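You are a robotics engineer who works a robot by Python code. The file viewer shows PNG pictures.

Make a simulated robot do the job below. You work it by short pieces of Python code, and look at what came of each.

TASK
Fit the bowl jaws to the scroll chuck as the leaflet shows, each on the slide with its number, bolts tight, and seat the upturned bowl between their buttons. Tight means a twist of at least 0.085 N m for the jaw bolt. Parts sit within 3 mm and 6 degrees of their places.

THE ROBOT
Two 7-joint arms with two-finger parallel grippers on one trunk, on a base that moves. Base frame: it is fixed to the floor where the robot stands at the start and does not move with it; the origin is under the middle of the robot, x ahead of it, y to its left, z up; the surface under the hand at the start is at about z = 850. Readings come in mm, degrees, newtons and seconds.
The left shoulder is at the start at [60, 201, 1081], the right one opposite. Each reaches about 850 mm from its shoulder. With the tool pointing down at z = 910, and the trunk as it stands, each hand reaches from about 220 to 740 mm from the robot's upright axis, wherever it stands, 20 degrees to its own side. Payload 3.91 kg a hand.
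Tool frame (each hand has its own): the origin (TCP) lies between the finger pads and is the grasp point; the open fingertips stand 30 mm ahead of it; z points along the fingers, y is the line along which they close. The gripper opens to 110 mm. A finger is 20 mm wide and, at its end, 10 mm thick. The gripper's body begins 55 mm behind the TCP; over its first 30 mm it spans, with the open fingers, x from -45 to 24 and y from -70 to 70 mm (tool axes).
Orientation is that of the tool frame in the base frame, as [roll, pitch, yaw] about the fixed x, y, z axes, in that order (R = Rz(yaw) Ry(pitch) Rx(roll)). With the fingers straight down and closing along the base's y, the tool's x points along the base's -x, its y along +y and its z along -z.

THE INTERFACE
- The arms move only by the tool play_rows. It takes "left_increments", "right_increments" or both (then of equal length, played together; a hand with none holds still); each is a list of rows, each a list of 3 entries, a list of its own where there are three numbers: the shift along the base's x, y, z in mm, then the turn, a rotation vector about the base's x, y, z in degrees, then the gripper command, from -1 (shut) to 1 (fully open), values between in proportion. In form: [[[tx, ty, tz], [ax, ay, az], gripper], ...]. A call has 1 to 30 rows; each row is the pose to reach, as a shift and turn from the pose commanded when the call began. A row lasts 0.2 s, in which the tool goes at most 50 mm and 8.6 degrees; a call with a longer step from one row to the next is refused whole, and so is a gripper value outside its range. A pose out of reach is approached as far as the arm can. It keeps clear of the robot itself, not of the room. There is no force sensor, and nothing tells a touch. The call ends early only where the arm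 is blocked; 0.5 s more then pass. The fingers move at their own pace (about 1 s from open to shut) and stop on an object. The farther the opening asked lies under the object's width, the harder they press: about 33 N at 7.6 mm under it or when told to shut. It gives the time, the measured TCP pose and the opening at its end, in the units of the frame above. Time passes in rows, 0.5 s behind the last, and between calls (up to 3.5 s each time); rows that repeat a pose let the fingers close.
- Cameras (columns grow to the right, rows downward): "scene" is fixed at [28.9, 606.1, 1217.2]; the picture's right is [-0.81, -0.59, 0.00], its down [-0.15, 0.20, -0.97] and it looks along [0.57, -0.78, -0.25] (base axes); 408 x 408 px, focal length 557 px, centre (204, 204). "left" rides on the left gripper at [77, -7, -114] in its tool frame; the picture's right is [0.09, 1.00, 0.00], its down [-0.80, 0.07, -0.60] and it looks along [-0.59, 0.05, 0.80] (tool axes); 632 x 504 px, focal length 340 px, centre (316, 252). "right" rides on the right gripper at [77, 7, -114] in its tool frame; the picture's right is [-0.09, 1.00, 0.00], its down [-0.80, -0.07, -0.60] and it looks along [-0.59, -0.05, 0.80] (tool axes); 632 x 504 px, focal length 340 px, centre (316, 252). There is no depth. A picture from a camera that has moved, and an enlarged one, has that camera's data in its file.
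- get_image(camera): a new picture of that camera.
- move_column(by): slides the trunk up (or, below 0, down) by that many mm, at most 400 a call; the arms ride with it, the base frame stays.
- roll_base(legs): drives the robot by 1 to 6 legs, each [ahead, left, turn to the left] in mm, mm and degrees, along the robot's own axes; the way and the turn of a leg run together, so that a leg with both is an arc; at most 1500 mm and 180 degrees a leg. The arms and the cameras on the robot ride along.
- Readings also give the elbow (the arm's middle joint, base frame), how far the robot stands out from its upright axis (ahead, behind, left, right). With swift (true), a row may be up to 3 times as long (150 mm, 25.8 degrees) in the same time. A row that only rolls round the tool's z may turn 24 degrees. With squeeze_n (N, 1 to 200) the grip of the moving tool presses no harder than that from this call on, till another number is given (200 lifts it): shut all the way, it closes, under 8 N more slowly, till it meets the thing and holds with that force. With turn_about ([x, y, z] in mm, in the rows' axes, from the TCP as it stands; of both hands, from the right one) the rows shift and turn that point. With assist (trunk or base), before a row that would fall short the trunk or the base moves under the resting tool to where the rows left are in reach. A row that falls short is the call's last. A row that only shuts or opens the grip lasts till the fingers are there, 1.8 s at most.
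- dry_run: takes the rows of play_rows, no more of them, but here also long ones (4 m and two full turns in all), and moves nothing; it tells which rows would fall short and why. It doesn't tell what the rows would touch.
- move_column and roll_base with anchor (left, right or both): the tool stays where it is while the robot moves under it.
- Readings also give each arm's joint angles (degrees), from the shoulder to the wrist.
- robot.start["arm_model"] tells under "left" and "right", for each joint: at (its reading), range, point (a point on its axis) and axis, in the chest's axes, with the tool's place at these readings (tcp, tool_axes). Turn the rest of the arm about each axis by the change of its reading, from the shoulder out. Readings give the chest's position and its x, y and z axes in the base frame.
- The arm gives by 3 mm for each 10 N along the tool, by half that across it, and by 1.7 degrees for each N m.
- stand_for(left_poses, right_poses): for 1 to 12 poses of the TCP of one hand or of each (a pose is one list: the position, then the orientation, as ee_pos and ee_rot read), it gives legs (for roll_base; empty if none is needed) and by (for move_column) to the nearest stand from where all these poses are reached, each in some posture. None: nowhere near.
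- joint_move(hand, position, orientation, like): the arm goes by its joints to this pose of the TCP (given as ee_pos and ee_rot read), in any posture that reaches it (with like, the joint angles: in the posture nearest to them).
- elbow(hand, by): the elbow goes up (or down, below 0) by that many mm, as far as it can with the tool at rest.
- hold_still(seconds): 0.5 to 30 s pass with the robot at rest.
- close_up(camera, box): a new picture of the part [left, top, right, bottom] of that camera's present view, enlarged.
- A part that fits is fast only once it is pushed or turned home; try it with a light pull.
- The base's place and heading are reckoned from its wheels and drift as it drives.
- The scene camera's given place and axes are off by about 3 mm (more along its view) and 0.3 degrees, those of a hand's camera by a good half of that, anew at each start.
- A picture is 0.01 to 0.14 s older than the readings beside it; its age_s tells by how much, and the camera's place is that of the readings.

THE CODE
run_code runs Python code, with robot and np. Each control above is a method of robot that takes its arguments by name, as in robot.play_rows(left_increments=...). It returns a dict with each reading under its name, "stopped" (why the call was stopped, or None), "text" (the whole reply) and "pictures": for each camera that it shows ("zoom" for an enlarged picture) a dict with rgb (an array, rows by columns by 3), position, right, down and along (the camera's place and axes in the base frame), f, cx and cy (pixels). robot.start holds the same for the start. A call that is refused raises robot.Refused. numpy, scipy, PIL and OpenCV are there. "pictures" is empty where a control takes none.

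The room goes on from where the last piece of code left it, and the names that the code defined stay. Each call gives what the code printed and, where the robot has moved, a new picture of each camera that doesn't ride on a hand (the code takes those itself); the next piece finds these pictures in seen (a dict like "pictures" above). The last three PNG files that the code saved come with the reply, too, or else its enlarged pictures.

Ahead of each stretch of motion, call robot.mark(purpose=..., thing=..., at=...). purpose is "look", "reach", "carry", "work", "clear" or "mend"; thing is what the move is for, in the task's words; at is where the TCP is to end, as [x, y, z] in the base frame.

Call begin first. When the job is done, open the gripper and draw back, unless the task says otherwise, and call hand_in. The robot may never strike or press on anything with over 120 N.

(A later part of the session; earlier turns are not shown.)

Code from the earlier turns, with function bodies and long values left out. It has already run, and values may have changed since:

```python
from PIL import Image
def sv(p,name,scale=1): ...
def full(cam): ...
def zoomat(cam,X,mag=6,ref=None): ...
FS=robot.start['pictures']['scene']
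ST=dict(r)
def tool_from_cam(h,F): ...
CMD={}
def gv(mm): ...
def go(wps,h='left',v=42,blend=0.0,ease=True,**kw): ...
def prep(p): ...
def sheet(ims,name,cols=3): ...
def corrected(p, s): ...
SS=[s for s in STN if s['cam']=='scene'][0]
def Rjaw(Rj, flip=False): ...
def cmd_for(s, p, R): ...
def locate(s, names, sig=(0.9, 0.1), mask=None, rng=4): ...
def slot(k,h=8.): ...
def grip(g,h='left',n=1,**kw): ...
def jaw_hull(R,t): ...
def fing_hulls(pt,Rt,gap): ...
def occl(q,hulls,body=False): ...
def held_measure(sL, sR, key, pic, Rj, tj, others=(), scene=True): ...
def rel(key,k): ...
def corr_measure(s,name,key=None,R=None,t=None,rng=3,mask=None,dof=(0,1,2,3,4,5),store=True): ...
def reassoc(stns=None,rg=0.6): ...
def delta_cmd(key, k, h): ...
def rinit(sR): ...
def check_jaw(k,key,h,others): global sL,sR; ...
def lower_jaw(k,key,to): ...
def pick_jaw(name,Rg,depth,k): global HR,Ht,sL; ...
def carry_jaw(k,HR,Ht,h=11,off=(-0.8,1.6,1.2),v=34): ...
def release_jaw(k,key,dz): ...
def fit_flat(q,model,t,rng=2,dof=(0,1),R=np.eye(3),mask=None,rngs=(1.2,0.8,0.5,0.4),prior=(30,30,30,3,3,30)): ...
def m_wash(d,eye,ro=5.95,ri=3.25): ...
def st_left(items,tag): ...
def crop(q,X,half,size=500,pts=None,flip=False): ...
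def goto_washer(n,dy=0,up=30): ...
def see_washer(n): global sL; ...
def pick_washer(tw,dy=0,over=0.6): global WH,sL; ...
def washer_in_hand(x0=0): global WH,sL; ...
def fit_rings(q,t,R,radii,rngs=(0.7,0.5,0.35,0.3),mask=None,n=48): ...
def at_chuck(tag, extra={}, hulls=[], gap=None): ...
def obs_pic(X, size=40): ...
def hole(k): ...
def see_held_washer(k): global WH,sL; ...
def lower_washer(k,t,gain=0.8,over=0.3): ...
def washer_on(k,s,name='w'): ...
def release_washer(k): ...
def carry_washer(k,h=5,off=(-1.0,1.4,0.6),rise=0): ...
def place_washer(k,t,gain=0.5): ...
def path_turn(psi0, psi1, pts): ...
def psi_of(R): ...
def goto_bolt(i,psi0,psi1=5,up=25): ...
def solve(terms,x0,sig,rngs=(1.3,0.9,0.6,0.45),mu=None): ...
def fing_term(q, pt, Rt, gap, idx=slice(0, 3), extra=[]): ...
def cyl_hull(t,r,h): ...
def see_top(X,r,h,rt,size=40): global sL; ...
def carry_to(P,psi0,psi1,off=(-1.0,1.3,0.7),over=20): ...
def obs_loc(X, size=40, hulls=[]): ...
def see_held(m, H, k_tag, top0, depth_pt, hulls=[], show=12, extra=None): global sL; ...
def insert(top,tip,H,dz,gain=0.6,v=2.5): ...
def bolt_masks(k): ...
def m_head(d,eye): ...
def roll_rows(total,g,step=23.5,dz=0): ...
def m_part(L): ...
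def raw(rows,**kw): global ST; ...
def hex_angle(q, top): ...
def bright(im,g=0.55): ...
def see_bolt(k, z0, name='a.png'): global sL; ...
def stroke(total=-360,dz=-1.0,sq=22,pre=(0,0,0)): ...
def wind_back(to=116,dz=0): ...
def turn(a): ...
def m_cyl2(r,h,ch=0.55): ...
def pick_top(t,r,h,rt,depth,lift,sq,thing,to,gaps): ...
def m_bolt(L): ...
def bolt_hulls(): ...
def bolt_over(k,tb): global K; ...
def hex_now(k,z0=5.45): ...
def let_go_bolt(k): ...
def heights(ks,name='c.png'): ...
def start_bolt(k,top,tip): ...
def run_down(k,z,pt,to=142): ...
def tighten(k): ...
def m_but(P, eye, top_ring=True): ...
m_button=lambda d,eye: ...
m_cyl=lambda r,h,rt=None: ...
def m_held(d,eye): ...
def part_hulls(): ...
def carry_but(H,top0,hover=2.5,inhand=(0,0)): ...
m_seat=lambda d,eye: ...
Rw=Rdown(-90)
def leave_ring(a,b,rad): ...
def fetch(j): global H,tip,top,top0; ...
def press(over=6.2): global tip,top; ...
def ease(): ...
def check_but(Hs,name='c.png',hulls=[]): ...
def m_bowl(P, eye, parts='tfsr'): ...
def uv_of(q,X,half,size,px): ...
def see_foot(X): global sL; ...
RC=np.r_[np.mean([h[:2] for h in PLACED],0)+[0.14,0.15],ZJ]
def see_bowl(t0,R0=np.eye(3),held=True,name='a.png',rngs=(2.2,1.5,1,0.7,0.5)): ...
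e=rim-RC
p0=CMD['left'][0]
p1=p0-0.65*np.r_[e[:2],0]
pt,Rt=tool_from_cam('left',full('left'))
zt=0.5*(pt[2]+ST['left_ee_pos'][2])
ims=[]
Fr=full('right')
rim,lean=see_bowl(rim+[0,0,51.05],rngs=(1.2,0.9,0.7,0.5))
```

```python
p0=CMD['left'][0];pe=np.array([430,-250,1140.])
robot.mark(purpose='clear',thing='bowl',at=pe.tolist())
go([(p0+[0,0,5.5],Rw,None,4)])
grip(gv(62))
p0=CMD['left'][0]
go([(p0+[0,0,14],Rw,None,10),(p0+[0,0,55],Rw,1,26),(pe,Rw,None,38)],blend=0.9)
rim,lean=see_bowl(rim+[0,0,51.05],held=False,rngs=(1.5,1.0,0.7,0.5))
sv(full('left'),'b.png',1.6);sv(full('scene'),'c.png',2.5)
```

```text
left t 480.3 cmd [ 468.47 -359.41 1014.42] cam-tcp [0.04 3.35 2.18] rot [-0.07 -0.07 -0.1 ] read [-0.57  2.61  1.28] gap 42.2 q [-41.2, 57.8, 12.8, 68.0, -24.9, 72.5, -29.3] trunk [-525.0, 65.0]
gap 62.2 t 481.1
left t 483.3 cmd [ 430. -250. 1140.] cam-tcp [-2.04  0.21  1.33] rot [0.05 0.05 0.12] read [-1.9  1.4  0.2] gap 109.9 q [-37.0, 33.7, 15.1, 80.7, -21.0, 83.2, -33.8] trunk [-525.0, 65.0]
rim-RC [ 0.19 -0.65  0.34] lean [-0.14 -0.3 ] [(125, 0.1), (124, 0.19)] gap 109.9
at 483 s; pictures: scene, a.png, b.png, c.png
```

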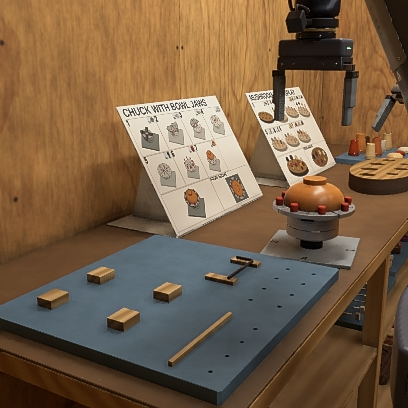

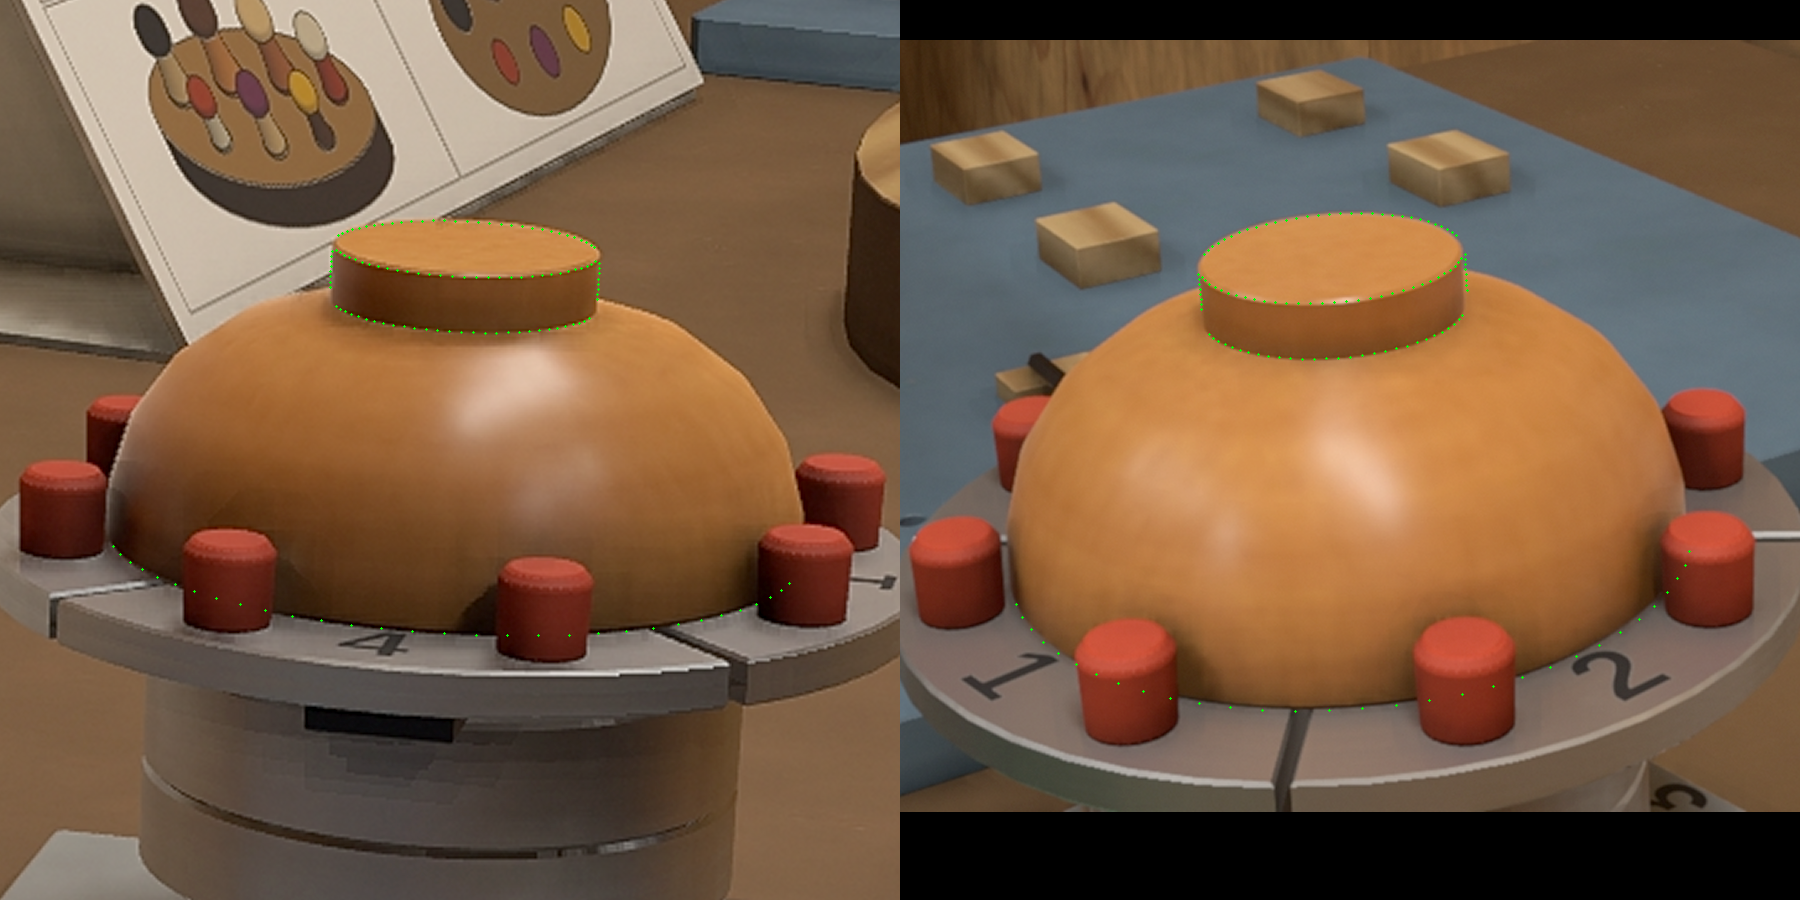

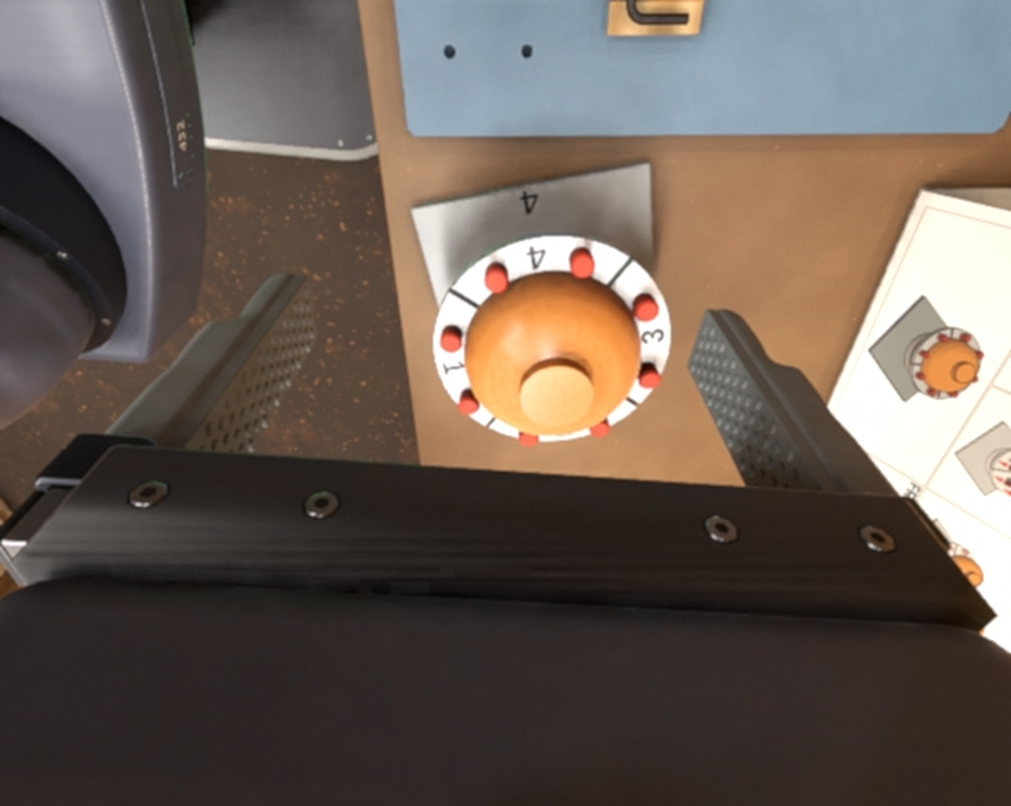

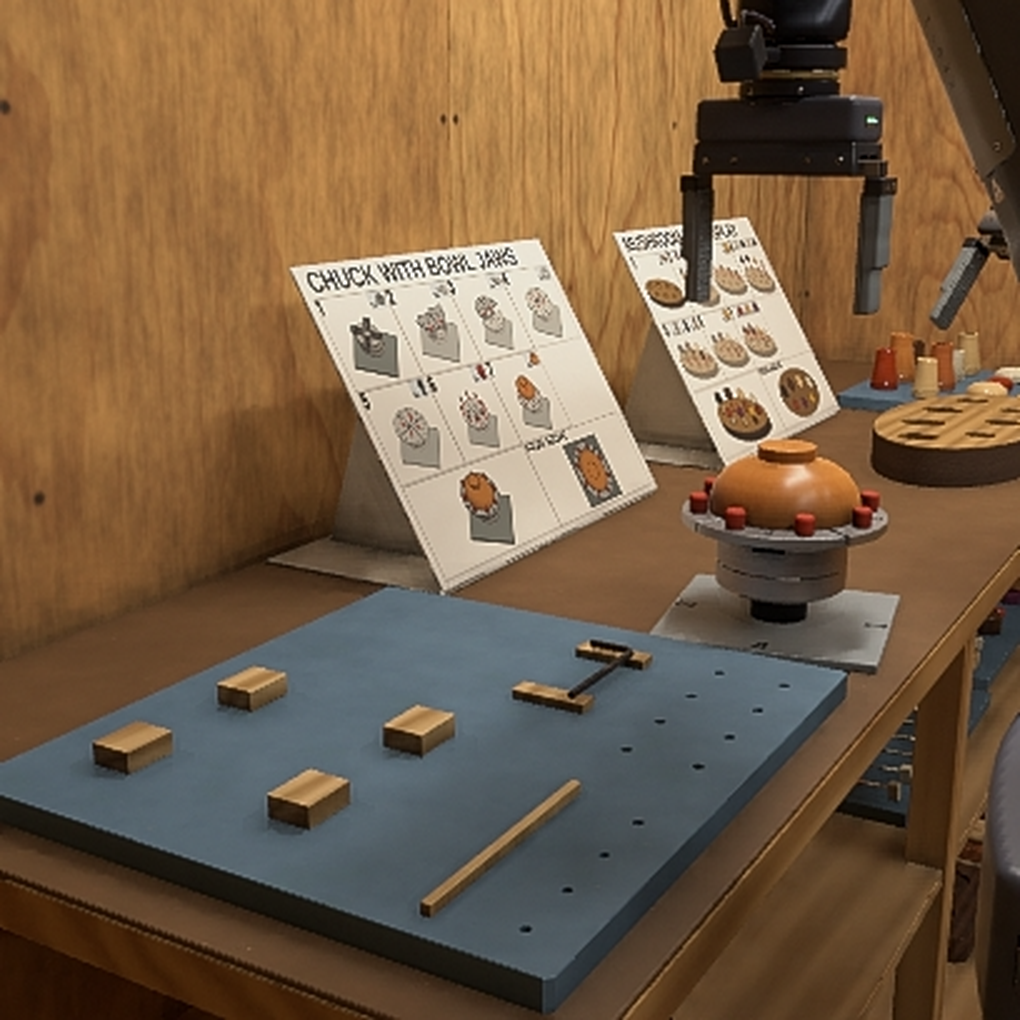

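```python
a=robot.start['pictures']['scene'];b=full('scene')
sheet([Image.fromarray(np.asarray(p['rgb']).astype('uint8')).resize((900,900),Image.LANCZOS) for p in(a,b)],'a.png',2)
```

```text
at 483 s; pictures: a.png
```

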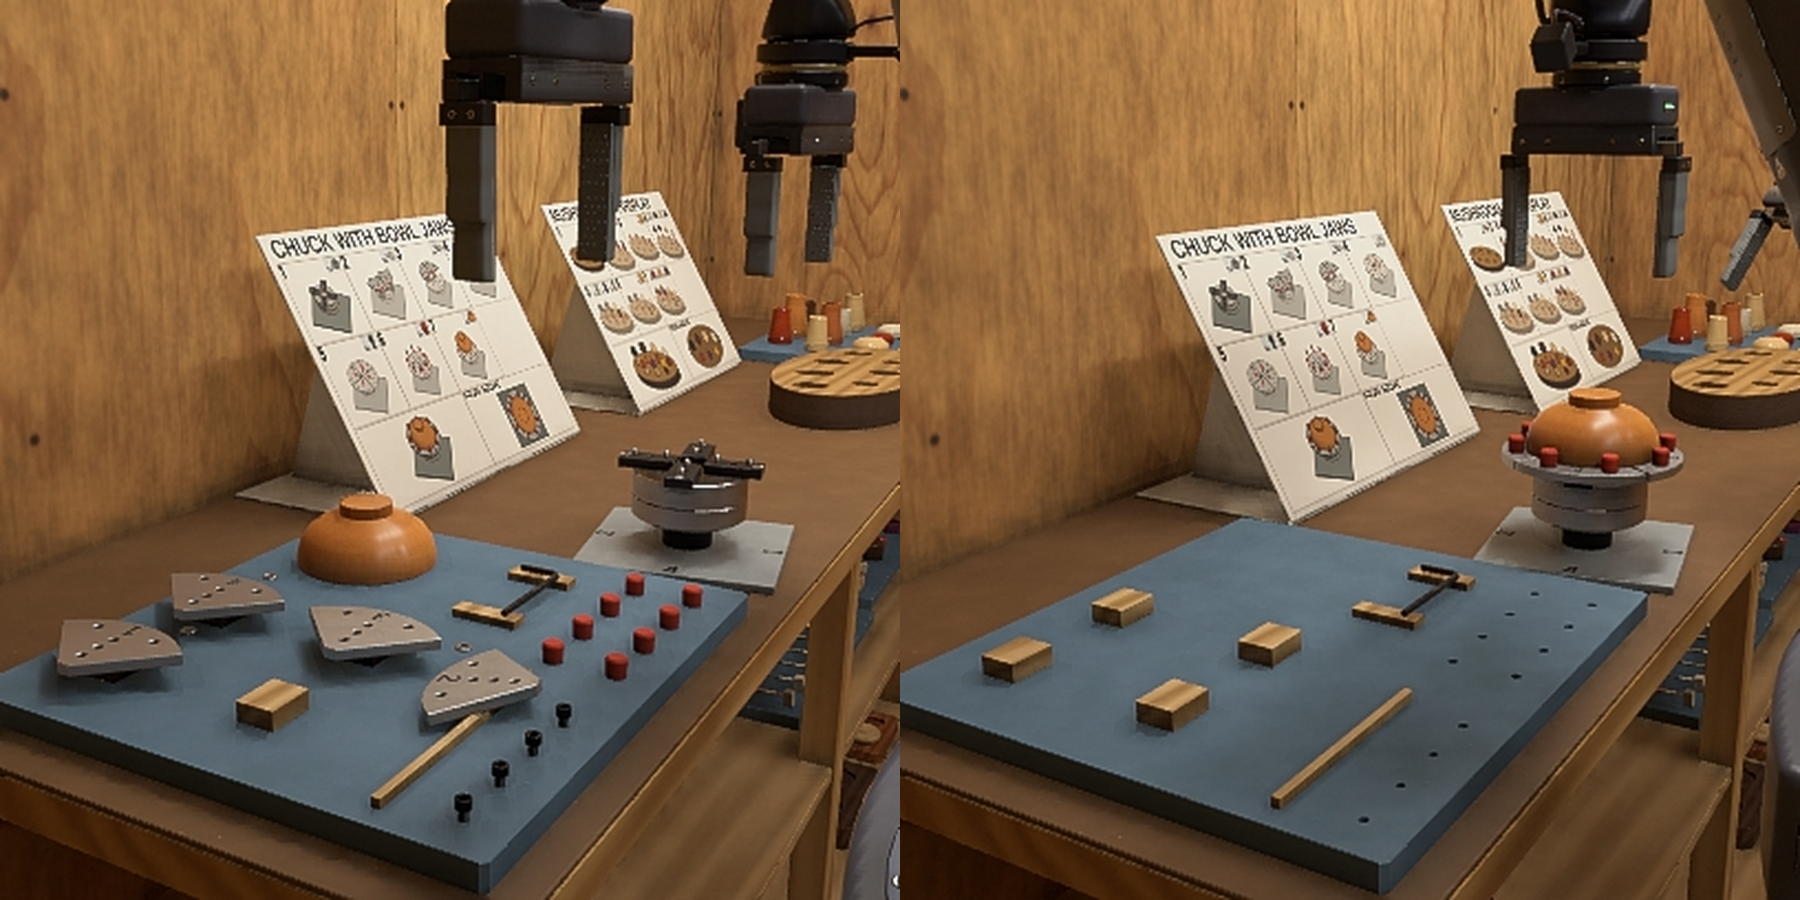

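Request:
hand_in()

```text
Handed in.
```

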